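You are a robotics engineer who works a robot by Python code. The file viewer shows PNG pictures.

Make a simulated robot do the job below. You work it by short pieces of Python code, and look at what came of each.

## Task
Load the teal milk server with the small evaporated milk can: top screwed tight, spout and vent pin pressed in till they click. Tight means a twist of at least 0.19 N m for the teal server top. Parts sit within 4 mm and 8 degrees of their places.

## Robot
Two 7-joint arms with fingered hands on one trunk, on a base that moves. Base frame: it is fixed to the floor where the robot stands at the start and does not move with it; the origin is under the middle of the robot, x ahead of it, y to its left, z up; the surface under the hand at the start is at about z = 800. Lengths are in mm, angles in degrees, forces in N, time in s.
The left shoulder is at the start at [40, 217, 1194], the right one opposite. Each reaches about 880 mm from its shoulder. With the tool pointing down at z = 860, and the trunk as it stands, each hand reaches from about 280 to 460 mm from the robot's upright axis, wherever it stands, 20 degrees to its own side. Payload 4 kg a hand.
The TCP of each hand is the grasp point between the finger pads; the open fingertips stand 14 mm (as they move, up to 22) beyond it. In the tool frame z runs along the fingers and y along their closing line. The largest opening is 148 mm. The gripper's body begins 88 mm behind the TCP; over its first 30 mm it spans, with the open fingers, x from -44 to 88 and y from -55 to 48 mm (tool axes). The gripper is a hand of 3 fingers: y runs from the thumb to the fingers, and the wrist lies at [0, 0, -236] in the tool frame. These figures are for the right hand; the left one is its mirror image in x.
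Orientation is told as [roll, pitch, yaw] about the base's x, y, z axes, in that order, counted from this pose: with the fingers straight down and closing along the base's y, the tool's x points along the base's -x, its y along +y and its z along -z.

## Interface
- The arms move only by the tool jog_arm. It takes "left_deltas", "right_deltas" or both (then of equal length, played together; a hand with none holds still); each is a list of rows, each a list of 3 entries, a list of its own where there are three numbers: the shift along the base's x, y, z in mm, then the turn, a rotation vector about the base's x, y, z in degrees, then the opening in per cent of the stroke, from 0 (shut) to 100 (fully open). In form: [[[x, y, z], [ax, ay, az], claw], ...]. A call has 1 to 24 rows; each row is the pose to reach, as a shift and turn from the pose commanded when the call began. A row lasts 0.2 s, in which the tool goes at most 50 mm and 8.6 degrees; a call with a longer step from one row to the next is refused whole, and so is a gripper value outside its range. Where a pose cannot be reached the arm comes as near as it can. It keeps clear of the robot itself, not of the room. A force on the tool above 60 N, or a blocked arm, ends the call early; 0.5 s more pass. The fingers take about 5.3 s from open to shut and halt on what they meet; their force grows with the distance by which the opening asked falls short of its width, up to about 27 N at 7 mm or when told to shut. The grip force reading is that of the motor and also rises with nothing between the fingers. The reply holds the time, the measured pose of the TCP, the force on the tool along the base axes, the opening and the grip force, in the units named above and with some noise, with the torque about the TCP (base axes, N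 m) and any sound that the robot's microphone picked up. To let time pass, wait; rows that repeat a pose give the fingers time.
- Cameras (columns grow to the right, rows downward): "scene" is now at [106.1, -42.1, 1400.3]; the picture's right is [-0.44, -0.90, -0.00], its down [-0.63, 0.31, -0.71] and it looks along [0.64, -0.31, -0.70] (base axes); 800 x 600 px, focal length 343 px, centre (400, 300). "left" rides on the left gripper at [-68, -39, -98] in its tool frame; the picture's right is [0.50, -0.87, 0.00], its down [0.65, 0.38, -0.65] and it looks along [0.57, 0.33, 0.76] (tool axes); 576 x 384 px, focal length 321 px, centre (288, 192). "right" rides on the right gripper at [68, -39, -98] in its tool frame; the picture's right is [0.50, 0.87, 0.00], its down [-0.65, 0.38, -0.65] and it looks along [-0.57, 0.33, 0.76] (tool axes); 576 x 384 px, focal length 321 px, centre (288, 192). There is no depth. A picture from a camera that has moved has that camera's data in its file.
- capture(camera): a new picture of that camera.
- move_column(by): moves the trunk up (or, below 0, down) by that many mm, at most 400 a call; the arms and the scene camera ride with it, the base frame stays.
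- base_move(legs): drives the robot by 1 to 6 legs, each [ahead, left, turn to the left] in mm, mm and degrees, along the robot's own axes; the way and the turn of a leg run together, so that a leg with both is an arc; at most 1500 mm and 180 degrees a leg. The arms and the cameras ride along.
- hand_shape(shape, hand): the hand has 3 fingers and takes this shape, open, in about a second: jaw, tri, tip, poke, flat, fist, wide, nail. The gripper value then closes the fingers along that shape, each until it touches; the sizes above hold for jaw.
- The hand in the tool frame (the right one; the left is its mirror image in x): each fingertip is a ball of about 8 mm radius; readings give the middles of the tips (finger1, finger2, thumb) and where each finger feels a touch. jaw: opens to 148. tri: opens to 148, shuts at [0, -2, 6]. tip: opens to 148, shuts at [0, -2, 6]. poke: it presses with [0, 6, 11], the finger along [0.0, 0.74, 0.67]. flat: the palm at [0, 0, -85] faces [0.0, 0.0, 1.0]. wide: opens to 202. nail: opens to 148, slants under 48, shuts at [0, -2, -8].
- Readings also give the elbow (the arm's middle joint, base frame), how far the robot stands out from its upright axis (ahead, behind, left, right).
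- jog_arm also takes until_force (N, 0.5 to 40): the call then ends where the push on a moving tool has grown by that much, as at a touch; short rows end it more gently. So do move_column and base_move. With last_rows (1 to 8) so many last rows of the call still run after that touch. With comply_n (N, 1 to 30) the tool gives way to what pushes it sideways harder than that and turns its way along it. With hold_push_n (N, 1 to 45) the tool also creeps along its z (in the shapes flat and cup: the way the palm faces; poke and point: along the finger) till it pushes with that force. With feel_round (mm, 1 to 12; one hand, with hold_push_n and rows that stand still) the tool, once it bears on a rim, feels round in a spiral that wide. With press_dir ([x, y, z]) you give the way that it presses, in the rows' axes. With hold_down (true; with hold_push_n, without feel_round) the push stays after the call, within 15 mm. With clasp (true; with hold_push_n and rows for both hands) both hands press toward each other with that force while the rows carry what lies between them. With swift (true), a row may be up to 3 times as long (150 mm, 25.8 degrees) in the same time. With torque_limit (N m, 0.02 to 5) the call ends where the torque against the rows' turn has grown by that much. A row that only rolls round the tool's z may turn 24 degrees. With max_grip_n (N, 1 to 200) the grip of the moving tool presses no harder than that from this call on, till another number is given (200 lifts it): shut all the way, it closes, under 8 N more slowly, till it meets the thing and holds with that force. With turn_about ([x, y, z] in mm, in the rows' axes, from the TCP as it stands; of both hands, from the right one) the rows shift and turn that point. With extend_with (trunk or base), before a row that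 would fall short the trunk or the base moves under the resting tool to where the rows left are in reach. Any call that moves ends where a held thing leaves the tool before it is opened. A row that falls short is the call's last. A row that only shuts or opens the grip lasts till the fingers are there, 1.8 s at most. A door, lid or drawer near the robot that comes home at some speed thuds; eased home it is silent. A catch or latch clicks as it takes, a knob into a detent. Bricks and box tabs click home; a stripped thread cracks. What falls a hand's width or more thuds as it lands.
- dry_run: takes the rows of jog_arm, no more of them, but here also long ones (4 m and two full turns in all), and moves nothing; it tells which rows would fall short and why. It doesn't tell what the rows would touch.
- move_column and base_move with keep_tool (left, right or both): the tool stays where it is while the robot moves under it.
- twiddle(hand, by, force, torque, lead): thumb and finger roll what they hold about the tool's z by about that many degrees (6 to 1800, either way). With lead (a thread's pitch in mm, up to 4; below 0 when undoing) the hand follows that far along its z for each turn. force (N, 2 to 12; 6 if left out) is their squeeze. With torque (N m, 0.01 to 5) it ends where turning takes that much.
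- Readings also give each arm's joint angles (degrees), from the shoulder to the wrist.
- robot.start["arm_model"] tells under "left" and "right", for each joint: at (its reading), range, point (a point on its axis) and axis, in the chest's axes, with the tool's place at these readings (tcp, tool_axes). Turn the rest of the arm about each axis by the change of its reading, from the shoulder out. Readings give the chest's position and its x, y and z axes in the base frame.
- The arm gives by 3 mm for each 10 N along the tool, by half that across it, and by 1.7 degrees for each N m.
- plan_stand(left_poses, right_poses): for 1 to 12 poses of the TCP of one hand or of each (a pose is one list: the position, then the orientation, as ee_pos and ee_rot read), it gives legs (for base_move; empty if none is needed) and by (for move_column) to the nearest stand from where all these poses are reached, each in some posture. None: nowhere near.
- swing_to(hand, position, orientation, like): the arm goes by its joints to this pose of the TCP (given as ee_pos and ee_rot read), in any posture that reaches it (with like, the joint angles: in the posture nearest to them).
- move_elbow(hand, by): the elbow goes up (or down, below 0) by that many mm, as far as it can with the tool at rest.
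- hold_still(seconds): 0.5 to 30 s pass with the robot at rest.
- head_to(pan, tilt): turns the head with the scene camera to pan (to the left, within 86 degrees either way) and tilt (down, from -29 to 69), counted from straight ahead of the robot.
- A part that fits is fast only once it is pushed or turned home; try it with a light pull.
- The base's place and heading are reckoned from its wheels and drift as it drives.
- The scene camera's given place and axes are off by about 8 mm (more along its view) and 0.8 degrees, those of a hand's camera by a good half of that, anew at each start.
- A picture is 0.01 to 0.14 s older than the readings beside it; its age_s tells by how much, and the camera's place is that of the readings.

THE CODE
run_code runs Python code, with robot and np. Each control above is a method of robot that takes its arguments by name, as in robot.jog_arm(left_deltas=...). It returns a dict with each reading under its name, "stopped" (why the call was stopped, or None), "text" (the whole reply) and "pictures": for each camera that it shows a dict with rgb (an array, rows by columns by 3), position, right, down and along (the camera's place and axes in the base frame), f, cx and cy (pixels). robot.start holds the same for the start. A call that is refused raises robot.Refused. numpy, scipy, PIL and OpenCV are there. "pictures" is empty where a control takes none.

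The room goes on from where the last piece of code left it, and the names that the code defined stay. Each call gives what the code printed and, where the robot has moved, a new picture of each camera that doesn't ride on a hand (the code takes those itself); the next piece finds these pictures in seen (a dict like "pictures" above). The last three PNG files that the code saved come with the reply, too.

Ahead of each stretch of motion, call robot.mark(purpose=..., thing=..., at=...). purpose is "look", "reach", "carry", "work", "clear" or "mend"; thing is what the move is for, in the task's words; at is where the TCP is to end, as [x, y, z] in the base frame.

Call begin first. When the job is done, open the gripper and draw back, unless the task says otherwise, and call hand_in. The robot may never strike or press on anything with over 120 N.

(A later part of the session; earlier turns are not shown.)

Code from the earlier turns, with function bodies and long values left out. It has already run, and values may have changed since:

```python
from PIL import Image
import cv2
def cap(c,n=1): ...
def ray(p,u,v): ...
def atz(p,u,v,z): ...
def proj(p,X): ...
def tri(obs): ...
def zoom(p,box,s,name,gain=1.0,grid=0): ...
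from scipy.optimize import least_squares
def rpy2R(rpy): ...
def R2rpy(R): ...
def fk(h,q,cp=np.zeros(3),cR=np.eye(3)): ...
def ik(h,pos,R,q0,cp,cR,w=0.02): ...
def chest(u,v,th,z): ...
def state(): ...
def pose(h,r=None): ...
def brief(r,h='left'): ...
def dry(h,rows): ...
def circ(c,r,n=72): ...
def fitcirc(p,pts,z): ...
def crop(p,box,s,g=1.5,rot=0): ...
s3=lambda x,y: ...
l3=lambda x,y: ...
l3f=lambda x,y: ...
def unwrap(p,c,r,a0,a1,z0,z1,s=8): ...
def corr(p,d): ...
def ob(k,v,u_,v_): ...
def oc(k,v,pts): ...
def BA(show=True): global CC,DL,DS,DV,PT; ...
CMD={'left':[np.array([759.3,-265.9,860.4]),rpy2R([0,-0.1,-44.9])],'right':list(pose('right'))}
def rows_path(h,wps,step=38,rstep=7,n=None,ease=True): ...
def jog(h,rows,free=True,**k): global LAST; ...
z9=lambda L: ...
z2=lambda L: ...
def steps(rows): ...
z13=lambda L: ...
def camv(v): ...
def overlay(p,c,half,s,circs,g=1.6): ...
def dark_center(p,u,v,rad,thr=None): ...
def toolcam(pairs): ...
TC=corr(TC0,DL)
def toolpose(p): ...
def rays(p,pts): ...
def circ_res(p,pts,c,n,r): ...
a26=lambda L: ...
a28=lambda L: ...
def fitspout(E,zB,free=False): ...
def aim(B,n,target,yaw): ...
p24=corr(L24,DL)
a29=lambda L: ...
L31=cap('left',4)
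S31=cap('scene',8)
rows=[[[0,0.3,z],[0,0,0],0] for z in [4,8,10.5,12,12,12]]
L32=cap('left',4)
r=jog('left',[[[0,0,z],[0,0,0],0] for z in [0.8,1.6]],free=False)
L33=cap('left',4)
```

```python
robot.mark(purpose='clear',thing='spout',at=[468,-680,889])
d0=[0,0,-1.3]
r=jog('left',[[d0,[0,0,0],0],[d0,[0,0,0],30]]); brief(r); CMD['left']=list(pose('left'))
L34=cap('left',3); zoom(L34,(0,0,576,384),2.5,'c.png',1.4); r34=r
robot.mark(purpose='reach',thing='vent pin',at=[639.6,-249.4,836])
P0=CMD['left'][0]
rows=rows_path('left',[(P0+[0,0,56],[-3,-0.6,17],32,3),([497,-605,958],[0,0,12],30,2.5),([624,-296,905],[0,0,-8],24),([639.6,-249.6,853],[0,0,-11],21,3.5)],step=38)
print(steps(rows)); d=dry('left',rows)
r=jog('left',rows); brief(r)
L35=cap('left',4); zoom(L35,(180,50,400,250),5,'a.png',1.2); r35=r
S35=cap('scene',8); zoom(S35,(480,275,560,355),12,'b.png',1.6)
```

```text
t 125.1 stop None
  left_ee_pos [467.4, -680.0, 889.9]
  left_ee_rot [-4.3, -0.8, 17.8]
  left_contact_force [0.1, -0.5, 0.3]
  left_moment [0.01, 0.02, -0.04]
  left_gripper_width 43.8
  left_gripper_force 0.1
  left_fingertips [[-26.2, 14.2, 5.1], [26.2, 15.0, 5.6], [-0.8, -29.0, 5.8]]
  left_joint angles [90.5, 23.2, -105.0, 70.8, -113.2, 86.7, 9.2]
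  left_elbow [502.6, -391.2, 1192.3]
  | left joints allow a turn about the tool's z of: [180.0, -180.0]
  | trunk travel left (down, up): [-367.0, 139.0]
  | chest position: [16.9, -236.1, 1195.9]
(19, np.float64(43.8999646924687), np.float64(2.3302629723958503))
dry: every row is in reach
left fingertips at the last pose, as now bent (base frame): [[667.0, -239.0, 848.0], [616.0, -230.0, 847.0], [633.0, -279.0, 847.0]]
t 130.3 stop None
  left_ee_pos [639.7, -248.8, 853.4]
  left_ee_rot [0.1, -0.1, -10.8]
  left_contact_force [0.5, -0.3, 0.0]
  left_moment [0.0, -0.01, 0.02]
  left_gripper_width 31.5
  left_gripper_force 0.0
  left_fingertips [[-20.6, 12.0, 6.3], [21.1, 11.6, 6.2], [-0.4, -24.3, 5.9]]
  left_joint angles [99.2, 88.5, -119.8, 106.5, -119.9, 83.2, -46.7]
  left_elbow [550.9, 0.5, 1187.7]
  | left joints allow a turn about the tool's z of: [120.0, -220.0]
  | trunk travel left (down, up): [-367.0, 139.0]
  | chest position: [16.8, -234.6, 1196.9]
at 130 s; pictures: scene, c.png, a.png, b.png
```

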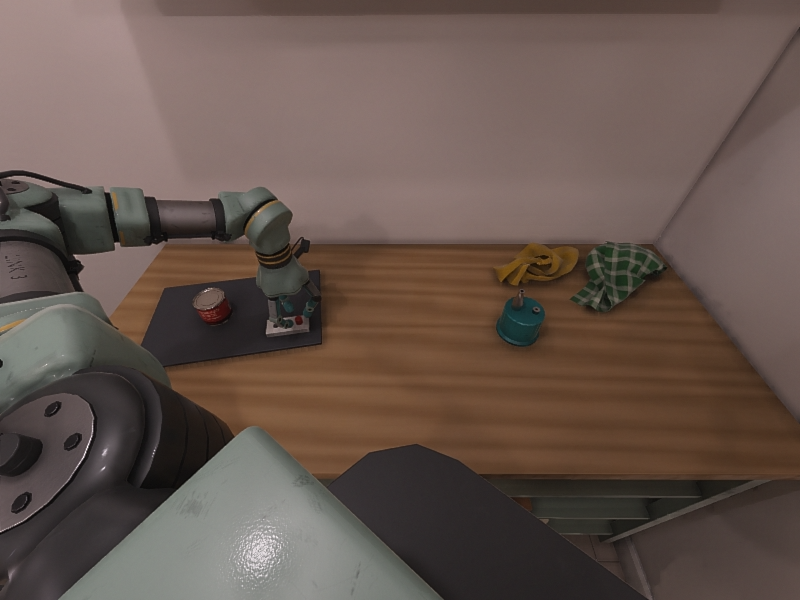

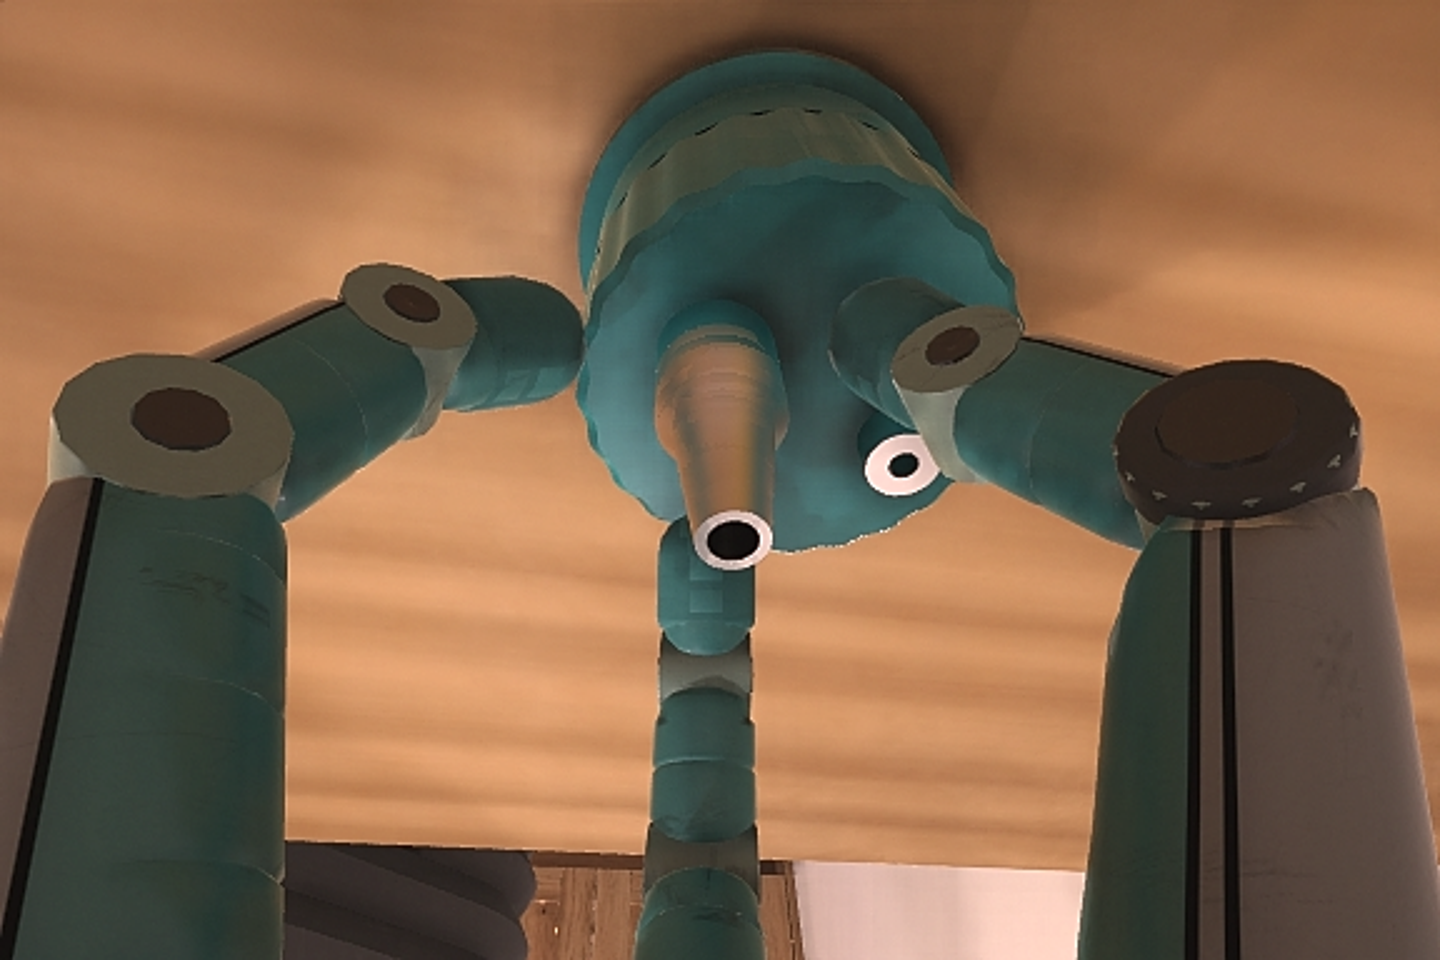

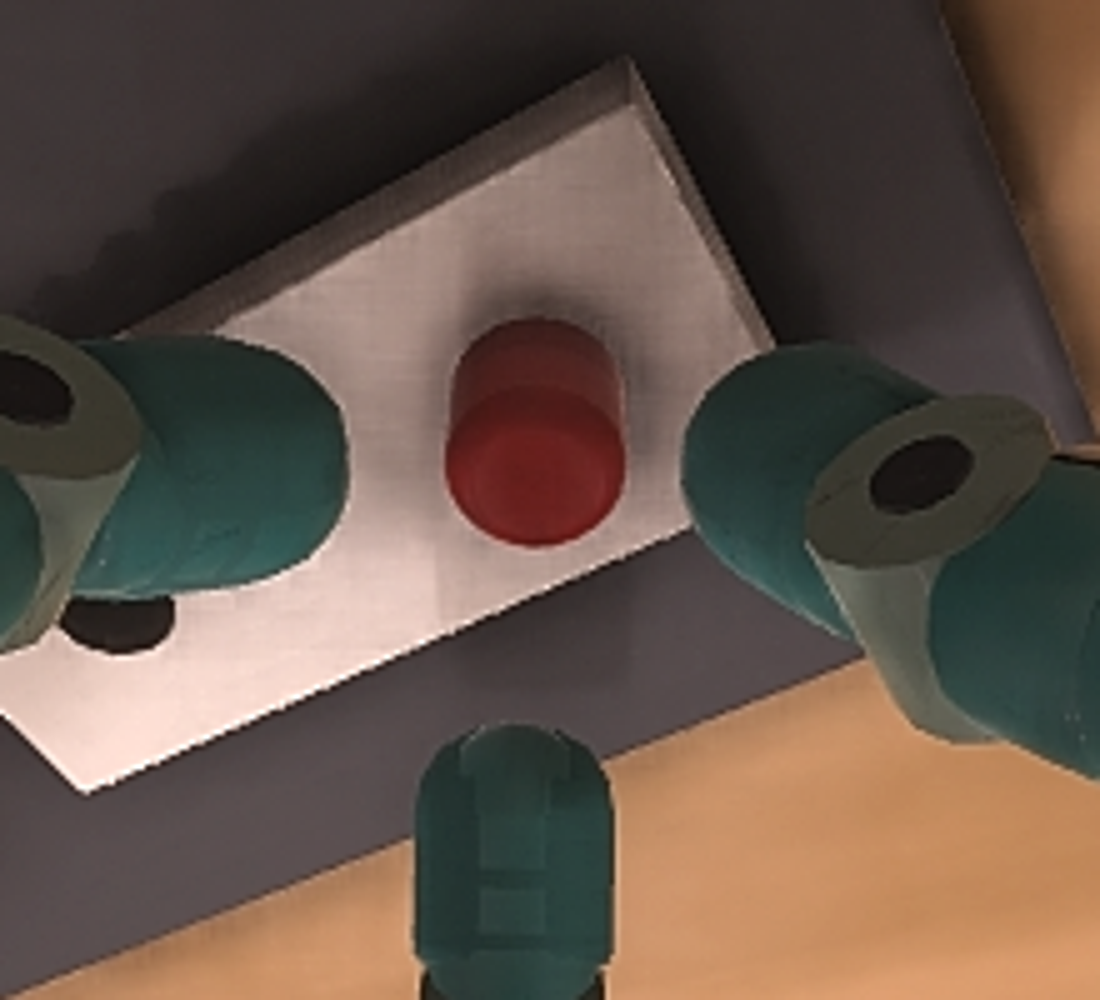

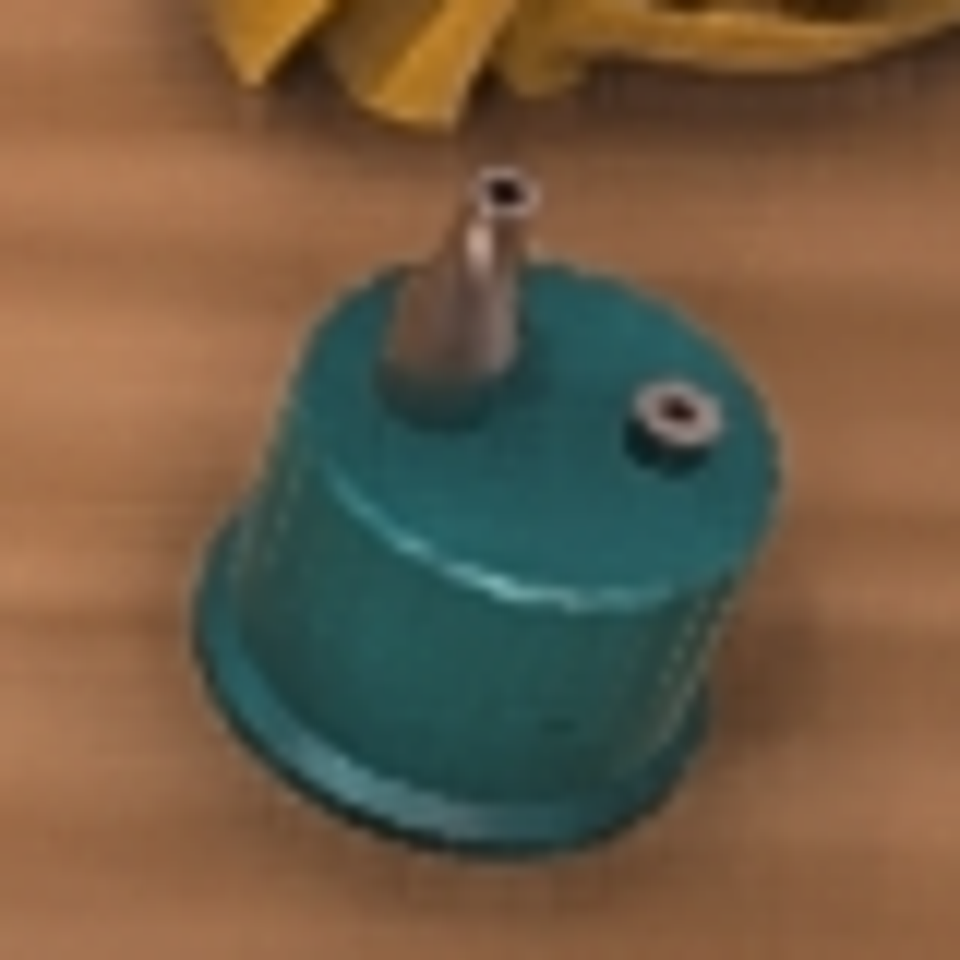

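```python
from scipy.spatial import ConvexHull
def red_contour(p,box=(230,70,350,220)):
    a=p['rgb'][box[1]:box[3],box[0]:box[2]].astype(np.float32);a=cv2.resize(a,None,fx=6,fy=6,interpolation=cv2.INTER_CUBIC)
    s=(a[...,0]-1.45*a[...,1]);m=(s>0.4*np.percentile(s[s>8],40)).astype(np.uint8)
    c=max(cv2.findContours(m,cv2.RETR_EXTERNAL,cv2.CHAIN_APPROX_NONE)[0],key=cv2.contourArea)
    return ((c[:,0,:]+.5)/6+box[:2])[::8]
def pin_hull(p,B,n,r=7.9,h=14):
    n=n/np.linalg.norm(n);e1=np.cross(n,[0,1,0]);e1/=np.linalg.norm(e1);e2=np.cross(n,e1);a=np.linspace(0,2*np.pi,60,endpoint=False)
    ring=np.outer(np.cos(a),e1)+np.outer(np.sin(a),e2)
    X=np.vstack([B+n*z+ring*q for z,q in [(0,r),(h-2,r),(h-.6,r-.6),(h,r-2)]]);return ConvexHull(proj(p,X))
def fitpin(pts,zB,wz=2,tilt=None,r=7.9,h=14):
    def f(x):
        H=pin_hull(TC,x[:3],np.array([x[3],x[4],-1]),r,h).equations
        e=(pts@H[:,:2].T+H[:,2]).max(1)
        return np.r_[e,(x[2]-zB)*wz,(x[3:5]-tilt)*1000 if tilt is not None else x[3:5]*2]
    s=least_squares(f,[0,-3,zB,0,0],loss='soft_l1',f_scale=.4,diff_step=1e-3,x_scale=[1,1,1,.05,.05]);return s.x,np.sqrt(np.mean(s.fun**2))
P_,R_=toolpose(L35);print(P_,CMD['left'][0])
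pts=red_contour(L35);print(pts.min(0),pts.max(0))
def fitpin_up(pts,zB):
    def f(x):
        H=pin_hull(TC,np.array([x[0],x[1],zB]),np.array([0,0,-1.]),x[2],x[3]).equations
        return (pts@H[:,:2].T+H[:,2]).max(1)
    s=least_squares(f,[0.1,-3,8,14],loss='soft_l1',f_scale=.4);return s.x,np.sqrt(np.mean(s.fun**2))
for zB in [33,34,35]: print(zB,fitpin_up(pts,zB))
p=corr(L35,DL);print(atz(p,180+634/5,50+104/5,818.7),PT['hBR'],atz(p,180+85/5,50+795/5,818.4),PT['hFL'])
```

```text
[ 637.62 -249.03  853.19] [ 639.63 -249.32  853.14]
[269.08 114.58] [305.08 159.42]
33 (array([-1.66, -3.17,  7.54, 14.36]), np.float64(0.4265361595555272))
34 (array([-1.18, -2.88,  7.59, 14.46]), np.float64(0.4263397637207246))
35 (array([-0.69, -2.59,  7.65, 14.55]), np.float64(0.42619333825914557))
[ 653.51 -275.72  818.7 ] [ 654.3  -275.51  819.03] [ 632.61 -179.39  818.4 ] [ 633.26 -179.32  818.19]
at 130 s; pictures: none, as the robot has not moved
```

```python
rows=rows_path('left',[([641.1,-248.9,845],[0,0,-11],21),([641.1,-248.9,835.2],[0,0,-11],21)],step=3.5)
r=jog('left',rows,until_force=2.5); brief(r)
L36=cap('left',4); r36=r; x,e=fitpin_up(red_contour(L36),16.3); print(x,e)
zoom(L36,(180,70,400,270),4,'b.png',1.5)
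if np.hypot(x[0]-0.3,x[1]+3.5)<2.5:
    d0=(rpy2R([0,0,-11])@[x[0]-0.3,x[1]+3.5,0]*0.6+[0,0,0.9 if r['stopped'] else 0.2]).round(2).tolist()
    r=jog('left',[[d0,[0,0,0],21],[d0,[0,0,0],0]],max_grip_n=7); brief(r)
    L37=cap('left',4); zoom(L37,(180,70,400,270),5,'a.png',1.5); r37=r
```

```text
t 132.3 stop None
  left_ee_pos [638.7, -250.4, 835.0]
  left_ee_rot [0.1, 0.0, -10.8]
  left_contact_force [-0.1, 0.6, -1.3]
  left_moment [0.0, -0.01, -0.01]
  left_gripper_width 31.5
  left_gripper_force 0.1
  left_fingertips [[-20.6, 12.0, 6.3], [21.1, 11.6, 6.2], [-0.4, -24.3, 5.9]]
  left_joint angles [96.6, 87.2, -120.8, 105.1, -118.7, 78.7, -44.9]
  left_elbow [556.1, -5.4, 1188.1]
  | left joints allow a turn about the tool's z of: [120.0, -210.0]
  | trunk travel left (down, up): [-367.0, 139.0]
  | chest position: [16.8, -234.6, 1196.9]
[ 1.79 -1.5   7.76 11.8 ] 2.070064262695385
t 134.2 stop None
  left_ee_pos [638.6, -248.3, 835.8]
  left_ee_rot [0.1, 0.0, -10.8]
  left_contact_force [0.8, -0.3, 0.0]
  left_moment [0.0, 0.0, 0.0]
  left_gripper_width 14.5
  left_gripper_force 4.7
  left_fingertips [[-10.8, 7.5, 5.8], [9.3, 5.3, 5.4], [0.1, -17.0, 5.1]]
  left_joint angles [96.6, 87.5, -120.7, 105.4, -118.9, 78.7, -45.0]
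  left_elbow [555.4, -5.6, 1186.9]
  | left_touch: [[-7.6, 2.0, 5.8], [3.6, 0.9, 4.0], [-1.0, -11.1, 5.4]]
  | left joints allow a turn about the tool's z of: [120.0, -210.0]
  | trunk travel left (down, up): [-367.0, 139.0]
  | chest position: [16.8, -234.6, 1196.9]
at 134 s; pictures: scene, b.png, a.png
```

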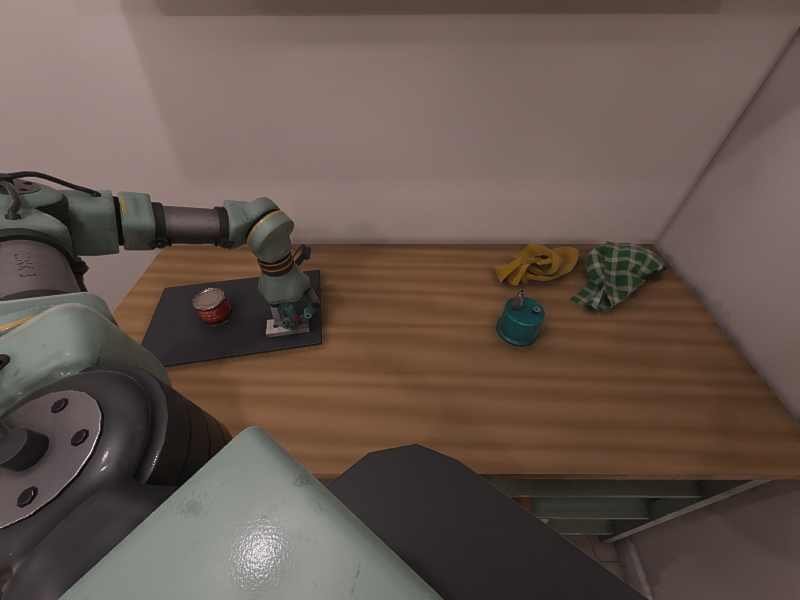

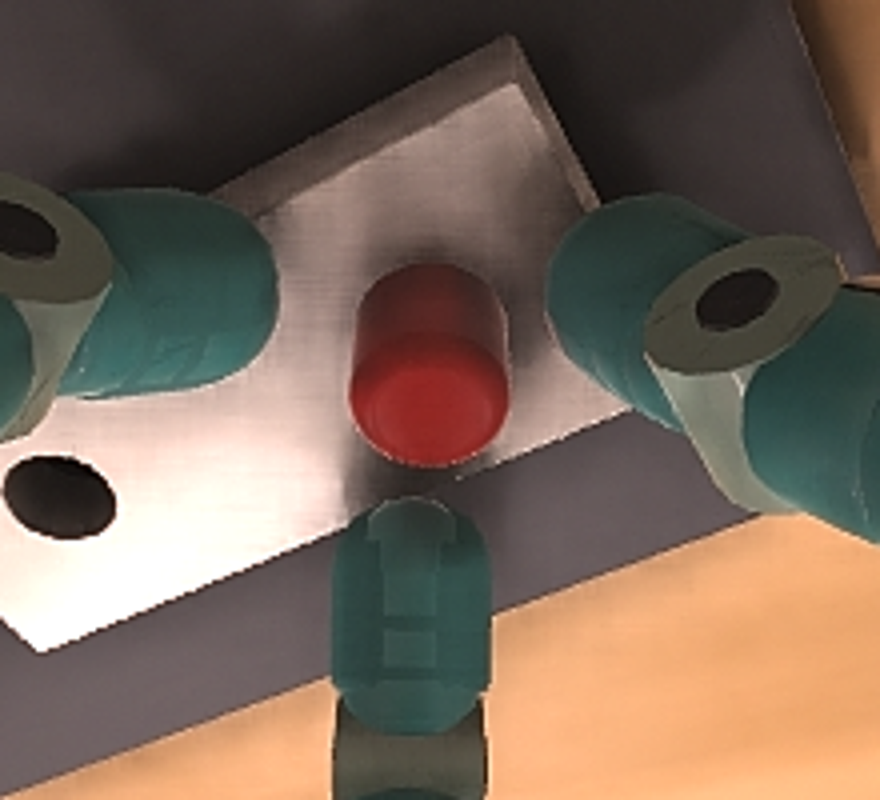

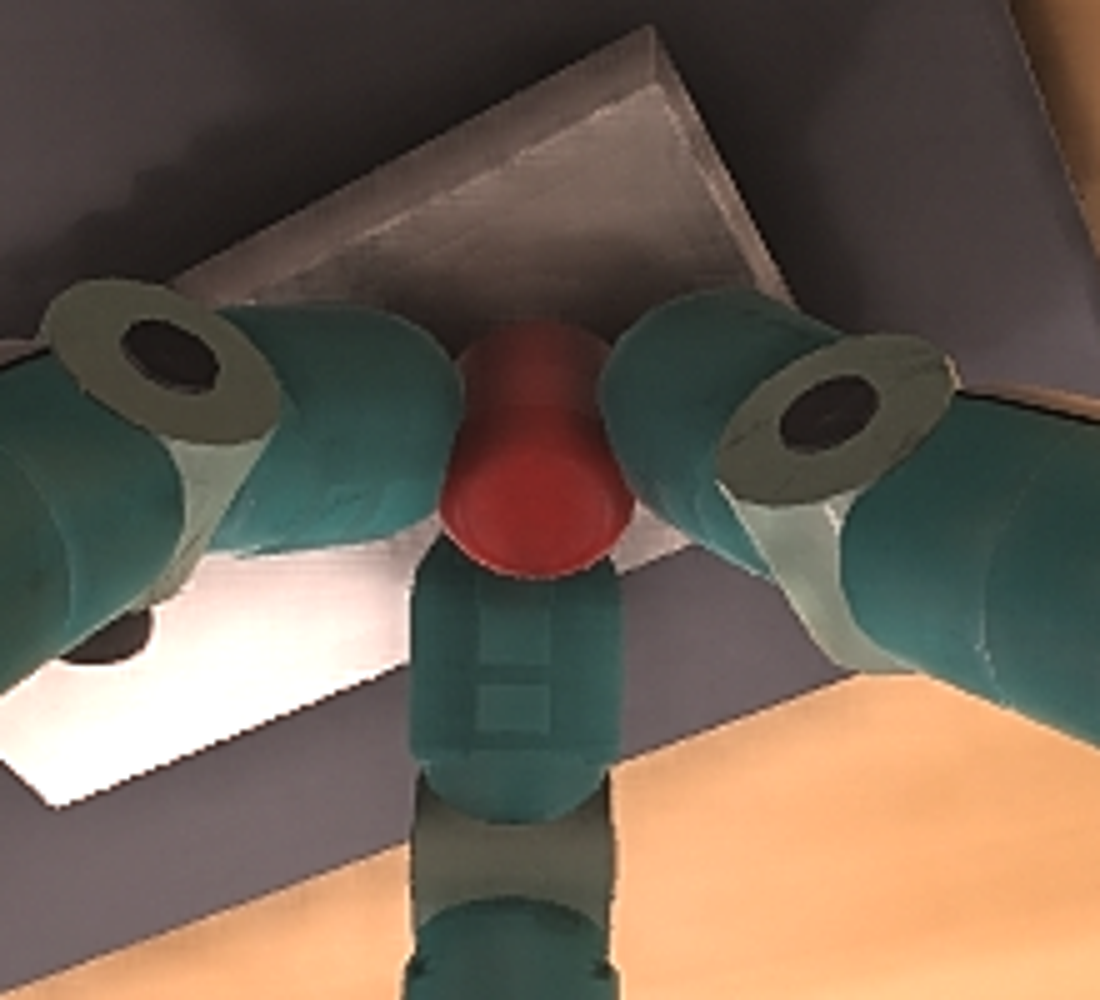

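```python
robot.mark(purpose='carry',thing='vent pin',at=[441,-712,890])
r=jog('left',[[[0,0,z],[0,0,0],0] for z in [0.3,1.5,4,9,16,24,31,36]],max_grip_n=18); brief(r)
L38=cap('left',4); r38=r
W=Image.new('RGB',(1500,1000))
W.paste(crop(L36,(262,125,312,195),10,1.8),(0,300));W.paste(crop(L37,(262,125,312,195),10,1.8),(500,300));W.paste(crop(L38,(262,95,312,195),10,1.5),(1000,0));W.save('a.png')
S38=cap('scene',8); zoom(S38,(255,270,335,350),12,'c.png',1.6)
```

```text
t 136.3 stop None
  left_ee_pos [639.3, -246.9, 870.8]
  left_ee_rot [0.1, -0.1, -10.9]
  left_contact_force [0.1, 0.3, -0.5]
  left_moment [-0.03, -0.02, 0.0]
  left_gripper_width 14.2
  left_gripper_force 12.6
  left_fingertips [[-10.6, 6.7, 4.4], [8.2, 4.1, 4.5], [0.1, -15.9, 4.8]]
  left_joint angles [99.8, 89.8, -116.6, 107.5, -121.0, 88.0, -49.2]
  left_elbow [550.5, 6.1, 1189.0]
  | left_touch: [[-7.7, 2.2, 5.2], [4.6, 1.0, 4.6], [-0.7, -10.2, 5.2]]
  | left joints allow a turn about the tool's z of: [120.0, -220.0]
  | trunk travel left (down, up): [-367.0, 139.0]
  | chest position: [16.8, -234.5, 1196.9]
at 136 s; pictures: scene, a.png, c.png
```

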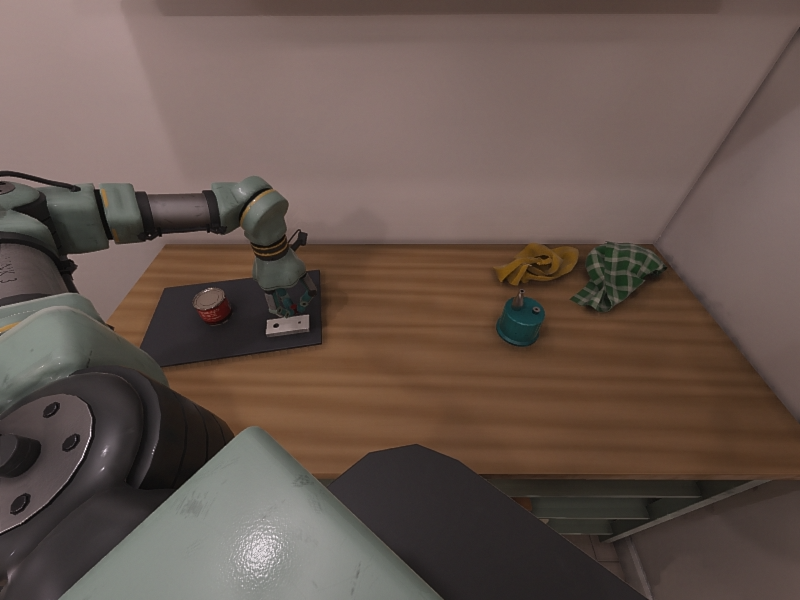

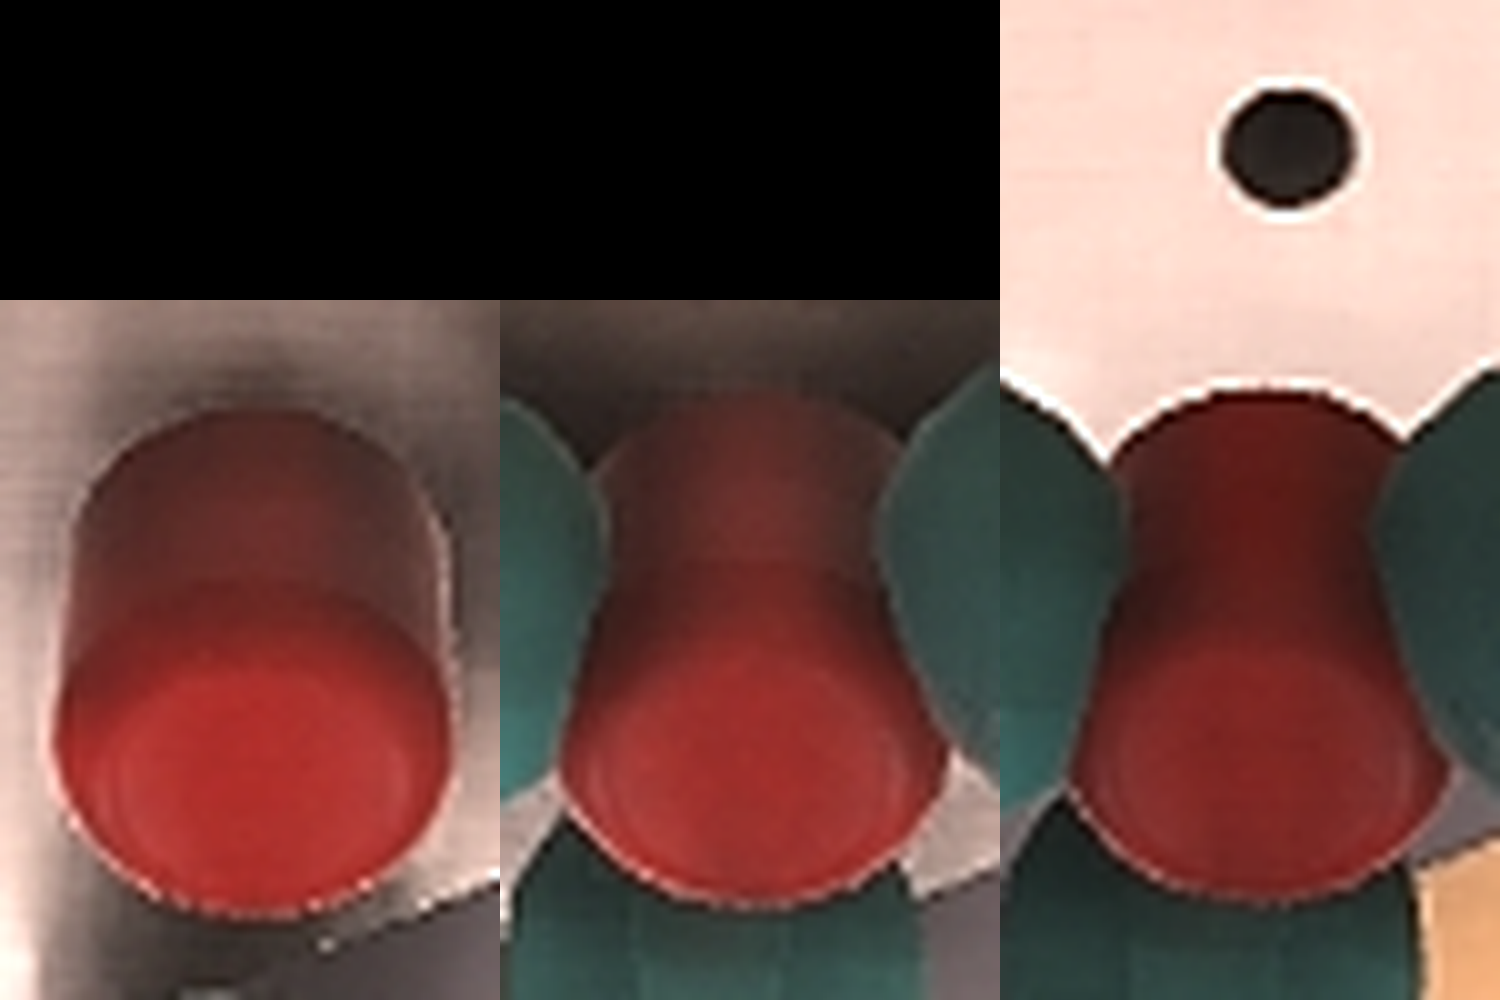

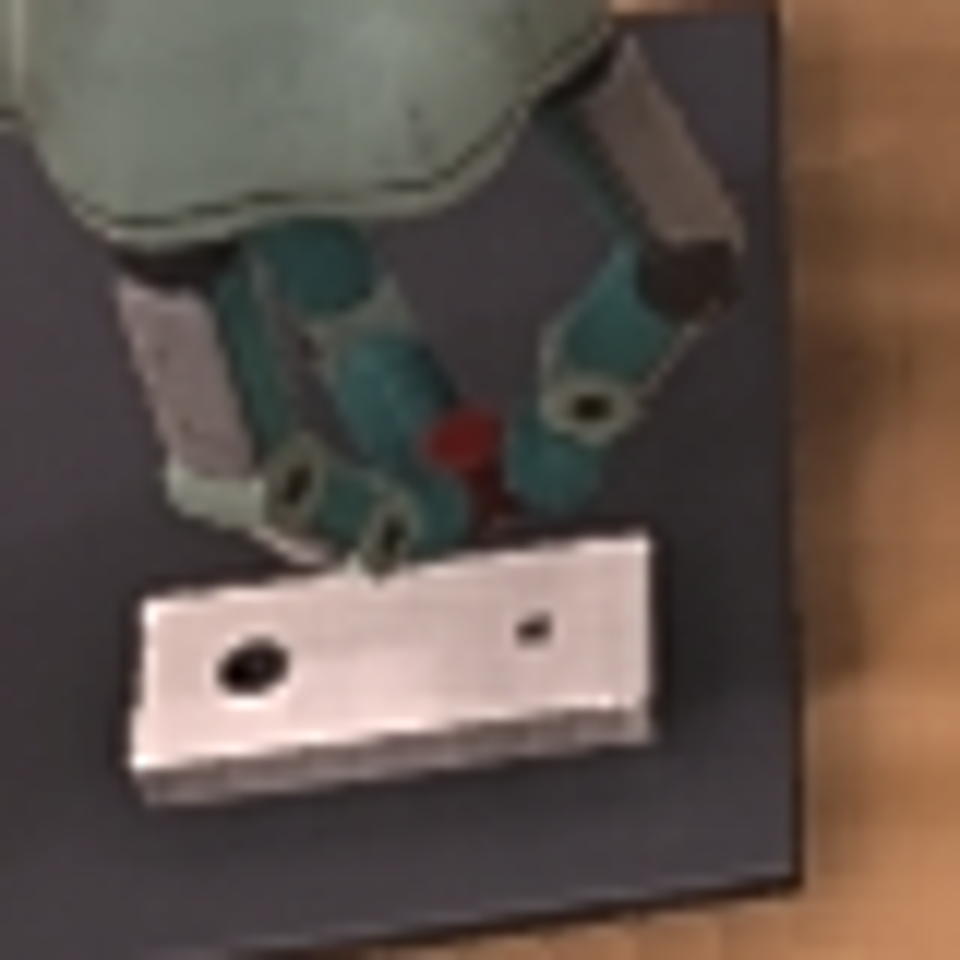

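```python
b36=lambda L:np.array([262,95])+np.array(L)/10;b38=lambda L:np.array([162,95])+np.array(L)/10
p36=b36([(75,530),(110,470),(180,420),(255,407),(340,425),(410,480),(443,560),(455,730),(425,830),(350,897),(255,919),(160,897),(85,828),(55,735),(65,620)])
x,e=fitpin_up(p36,16.3);print(x,e);rp,hp=x[2:]
p38=b38([(1112,458),(1150,422),(1200,397),(1265,387),(1330,398),(1400,438),(1452,765),(1425,828),(1350,888),(1262,905),(1170,885),(1100,828),(1070,775)])
xp,e=fitpin(p38,16.0,r=rp,h=hp);print(xp,xp[3:]*57.3,e)
print(fitpin(p36,16.3,r=rp,h=hp))
p=corr(L34,DL);print('small',atz(p,903.5/2.5,464.5/2.5,874),atz(p24,882.5/2.5,577/2.5,874.6))
ringS=np.array([(827,578),(845,548),(885,538),(922,547),(939,572),(920,602),(880,614),(843,603)])/2.5;print(fitcirc(p24,ringS,874.6)[0])
```

```text
[-0.54 -2.9   7.83 14.93] 0.10517909369211327
[-1.32 -3.84 16.    0.01  0.02] [0.48 1.34] 0.1811880288871732
(array([-0.54, -2.86, 16.29, -0.  , -0.01]), np.float64(0.0869579165669099))
small [ 441.45 -713.91  874.  ] [ 441.54 -713.57  874.6 ]
[ 441.5  -713.55    7.43]
at 136 s; pictures: none, as the robot has not moved
```

```python
Bp=xp[:3].copy();npn=np.array([xp[3],xp[4],-1])
Pt,Rt=aim(Bp,npn,[441.5,-713.7,899],-42);print(Pt,R2rpy(Rt))
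rows=rows_path('left',[([622,-290,920],[0,0,-14],0,2),(np.r_[Pt[:2]+[45,105],965],[0,0,-37],0),(np.r_[Pt[:2]+[3,7],955],Rt,0,3.5),(Pt,Rt,0,3)],step=38)
print(steps(rows));d=dry('left',rows)
r=jog('left',rows); brief(r)
L39=cap('left',4); zoom(L39,(180,50,400,250),5,'a.png',1.3); r39=r
crop(L39,(252,95,322,195),10,1.5).save('c.png')
S39=cap('scene',8); zoom(S39,(490,260,570,340),12,'b.png',1.6)
```

```text
[ 442.94 -710.33  915.1 ] [  1.34   0.48 -41.99]
(19, np.float64(40.89609516812086), np.float64(2.480019461253164))
dry: every row is in reach
left fingertips at the last pose, as now bent (base frame): [[455.0, -713.0, 910.0], [440.0, -702.0, 911.0], [432.0, -722.0, 910.0]]
t 141.3 stop None
  left_ee_pos [443.0, -710.2, 915.5]
  left_ee_rot [1.3, 0.7, -42.3]
  left_contact_force [0.2, -0.5, 0.1]
  left_moment [0.03, 0.02, -0.04]
  left_gripper_width 13.6
  left_gripper_force 13.0
  left_fingertips [[-10.8, 5.4, 4.9], [8.2, 4.1, 4.5], [0.1, -15.9, 4.8]]
  left_joint angles [92.7, 13.1, -106.7, 54.9, -107.4, 95.4, -61.8]
  left_elbow [452.9, -437.4, 1206.1]
  | left_touch: [[-7.5, 1.8, 5.3], [4.2, 1.0, 5.7], [-1.0, -10.9, 5.3]]
  | left joints allow a turn about the tool's z of: [110.0, -240.0]
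  | trunk travel left (down, up): [-367.0, 139.0]
  | chest position: [17.1, -236.5, 1193.7]
at 141 s; pictures: scene, a.png, c.png, b.png
```

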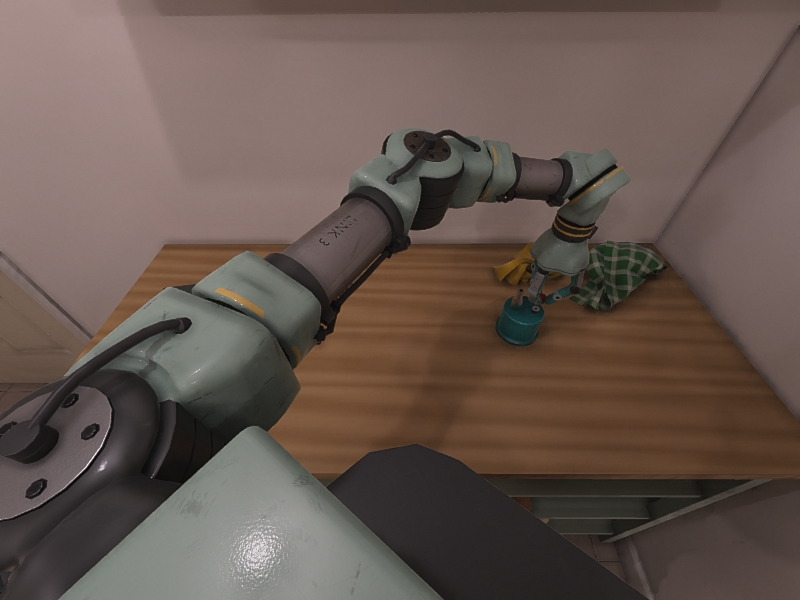

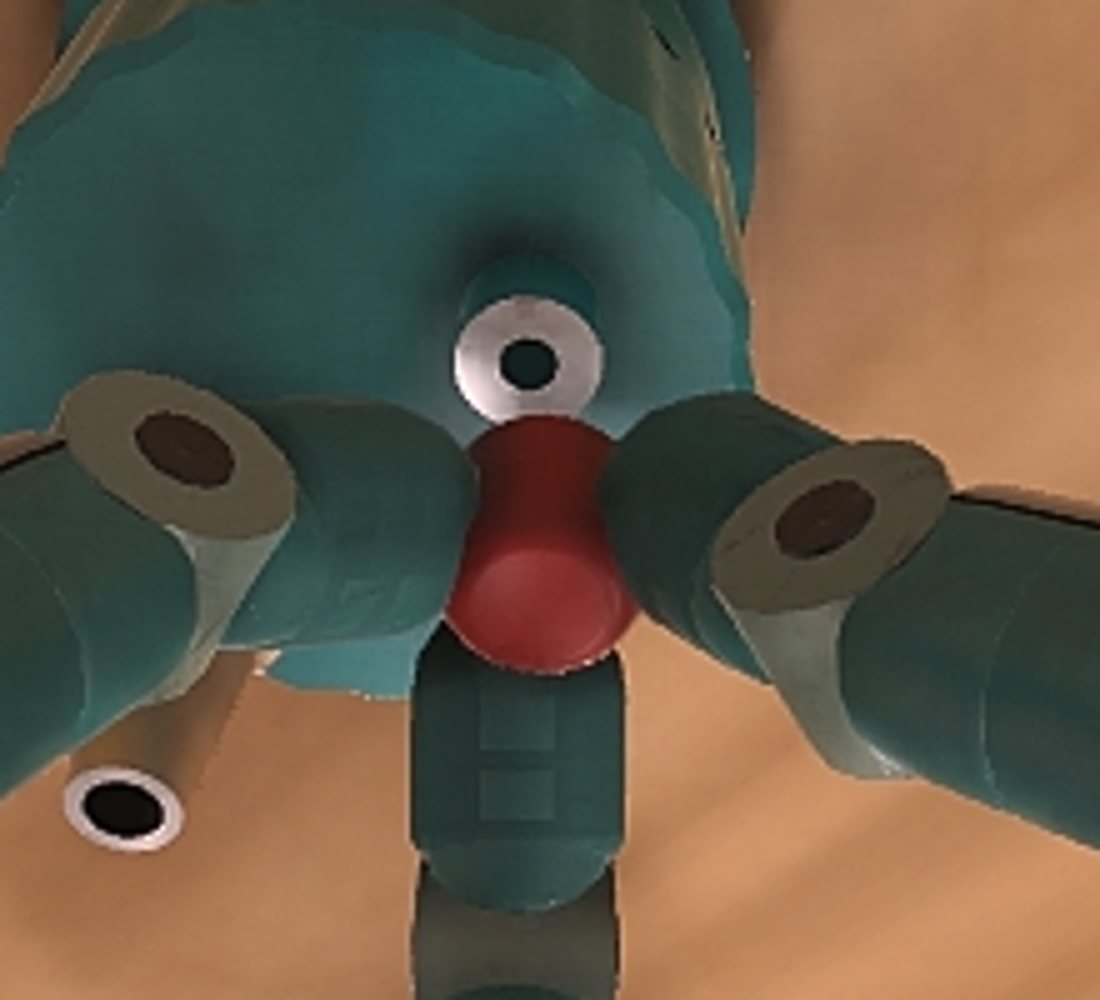

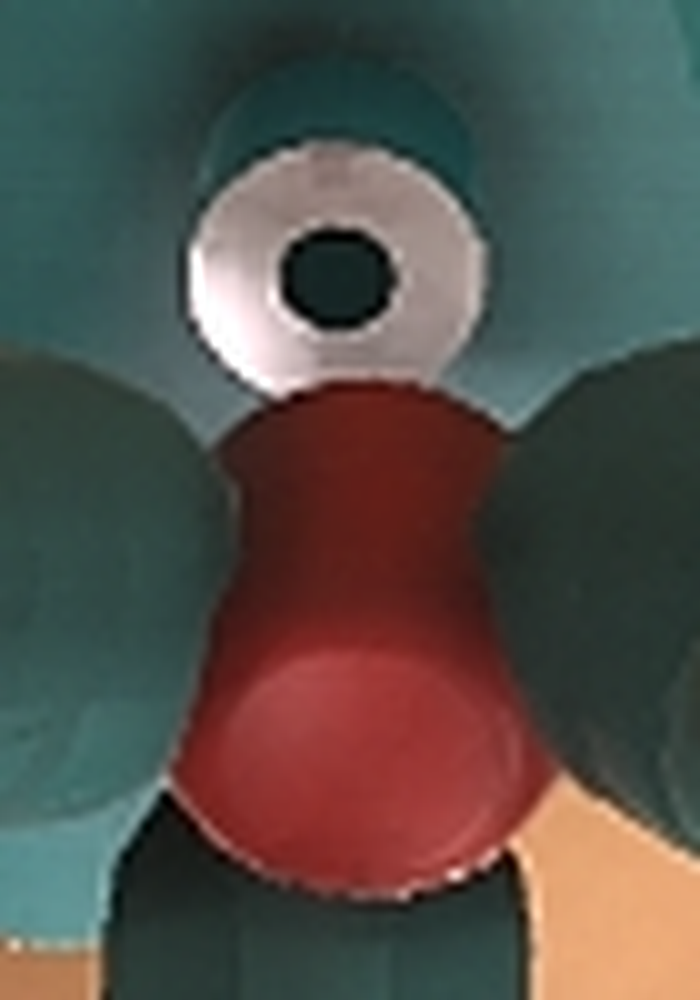

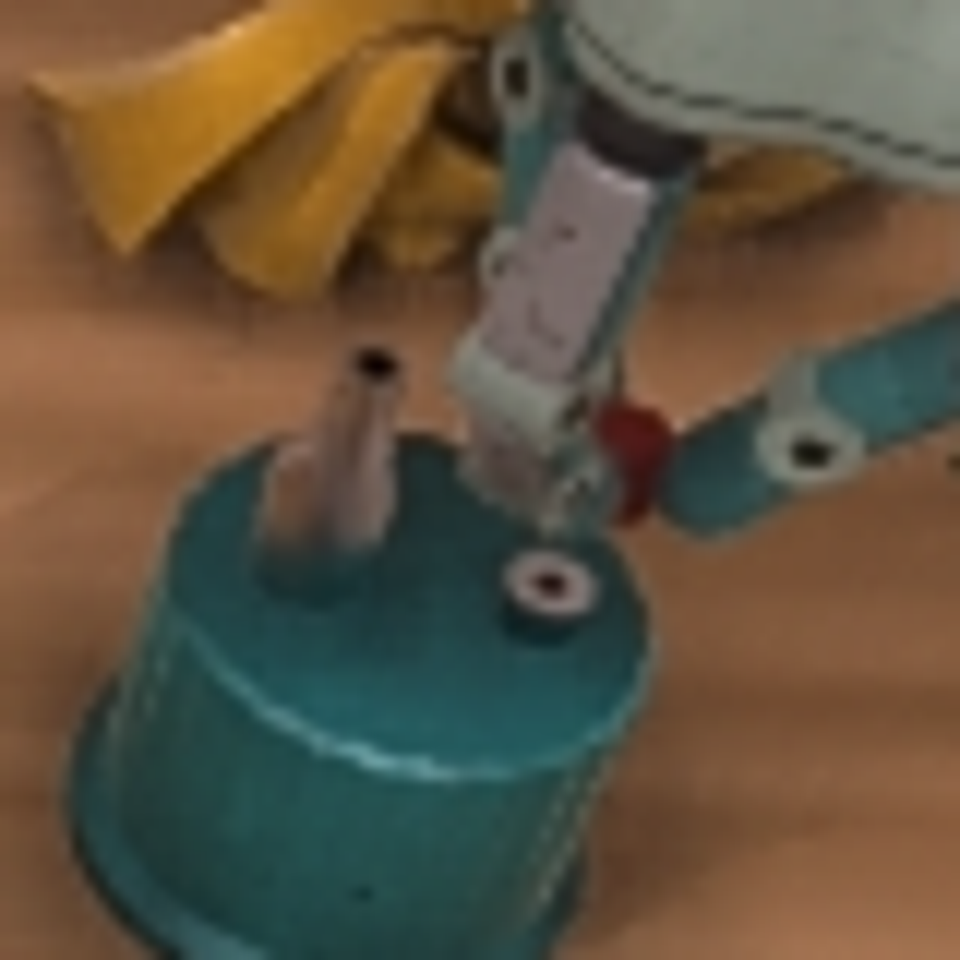

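```python
b39=lambda L:np.array([252,95])+np.array(L)/10
p39=b39([(215,450),(255,413),(305,388),(370,378),(435,390),(505,430),(558,762),(530,822),(455,880),(368,896),(275,876),(205,820),(175,768)])
xp,e=fitpin(p39,16.0,r=rp,h=hp);print(xp,xp[3:]*57.3,e)
P_,R_=toolpose(L39);print(P_,R2rpy(R_),CMD['left'][0]);p=corr(L39,DL)
Bp=xp[:3].copy();npn=np.array([xp[3],xp[4],-1]);print('B',P_+R_@Bp,'end',P_+R_@(Bp-11*npn))
rg=b39([(188,272),(215,195),(275,152),(335,141),(400,154),(460,200),(489,275),(465,355),(225,365)])
for z in [873,874,875]: print(z,fitcirc(p,rg,z)[0],atz(p,*b39((338,277)),z))
print('spout tip',tri([(p,180+124/5,50+809/5),(corr(L34,DL),733/2.5,540/2.5)]),'hole',tri([(p,*b39((338,277))),(corr(L34,DL),903.5/2.5,464.5/2.5),(p24,882.5/2.5,577/2.5)]))
ps=corr(S39,DS);h=atz(ps,490+550/12,260+583/12,874);t=atz(ps,490+632/12,260+428/12,914);print(h,t,t-h)
```

```text
[-1.59 -4.15 16.    0.01  0.01] [0.55 0.86] 0.14683200226128126
[ 442.63 -710.31  913.59] [  1.12   0.73 -42.35] [ 442.96 -710.29  915.24]
B [ 441.06 -714.08  897.49] end [ 441.07 -714.01  886.49]
873 [ 442.43 -712.05    7.26] [ 442.5  -712.25  873.  ]
874 [ 442.58 -712.6     7.2 ] [ 442.65 -712.79  874.  ]
875 [ 442.73 -713.14    7.15] [ 442.79 -713.34  875.  ]
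spout tip (array([ 468.11, -684.05,  915.22]), [array([0.3, 0.8]), array([ 0.5, -1. ])]) hole (array([ 442.79, -713.79,  875.7 ]), [array([ 0.2, -0. ]), array([ 0.4, -0. ]), array([-0.8,  0.1])])
[ 442.93 -712.72  874.  ] [ 440.73 -713.59  914.  ] [-2.2  -0.87 40.  ]
at 141 s; pictures: none, as the robot has not moved
```

```python
zs=[2,5,8,10,12,14,16,18,20,22,24,26,27]
rows=[[[1.4,1.8,-z],[0,0,0],0] for z in zs]
r=jog('left',rows,until_force=3); brief(r)
L40=cap('left',4); zoom(L40,(180,50,400,250),5,'a.png',1.5); r40=r
S40=cap('scene',8); zoom(S40,(490,260,570,340),12,'b.png',1.6)
```

```text
t 144.0 stop stopped in row 11 (left hand): the force on the tool changed by as much as was asked; the commanded pose now lies on the row's line, as far along as the tool got
  left_ee_pos [443.0, -708.0, 897.5]
  left_ee_rot [1.3, 0.7, -42.2]
  left_contact_force [0.9, -0.8, -0.6]
  left_moment [-0.03, 0.0, -0.05]
  left_gripper_width 13.7
  left_gripper_force 16.0
  left_fingertips [[-10.8, 5.4, 4.9], [8.2, 4.1, 4.5], [0.1, -15.9, 4.8]]
  left_joint angles [90.9, 13.3, -106.7, 54.9, -107.8, 93.6, -61.0]
  left_elbow [454.3, -435.5, 1194.3]
  | left_touch: [[-8.4, 2.5, 4.6], [4.3, 1.7, 4.6], [-1.3, -11.4, 5.6]]
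  | left joints allow a turn about the tool's z of: [110.0, -240.0]
  | trunk travel left (down, up): [-366.0, 140.0]
  | chest position: [17.2, -236.7, 1193.7]
  | stopped in row 11 (left hand): the force on the tool changed by as much as was asked; the commanded pose now lies on the row's line, as far along as the tool got
at 144 s; pictures: scene, a.png, b.png
```

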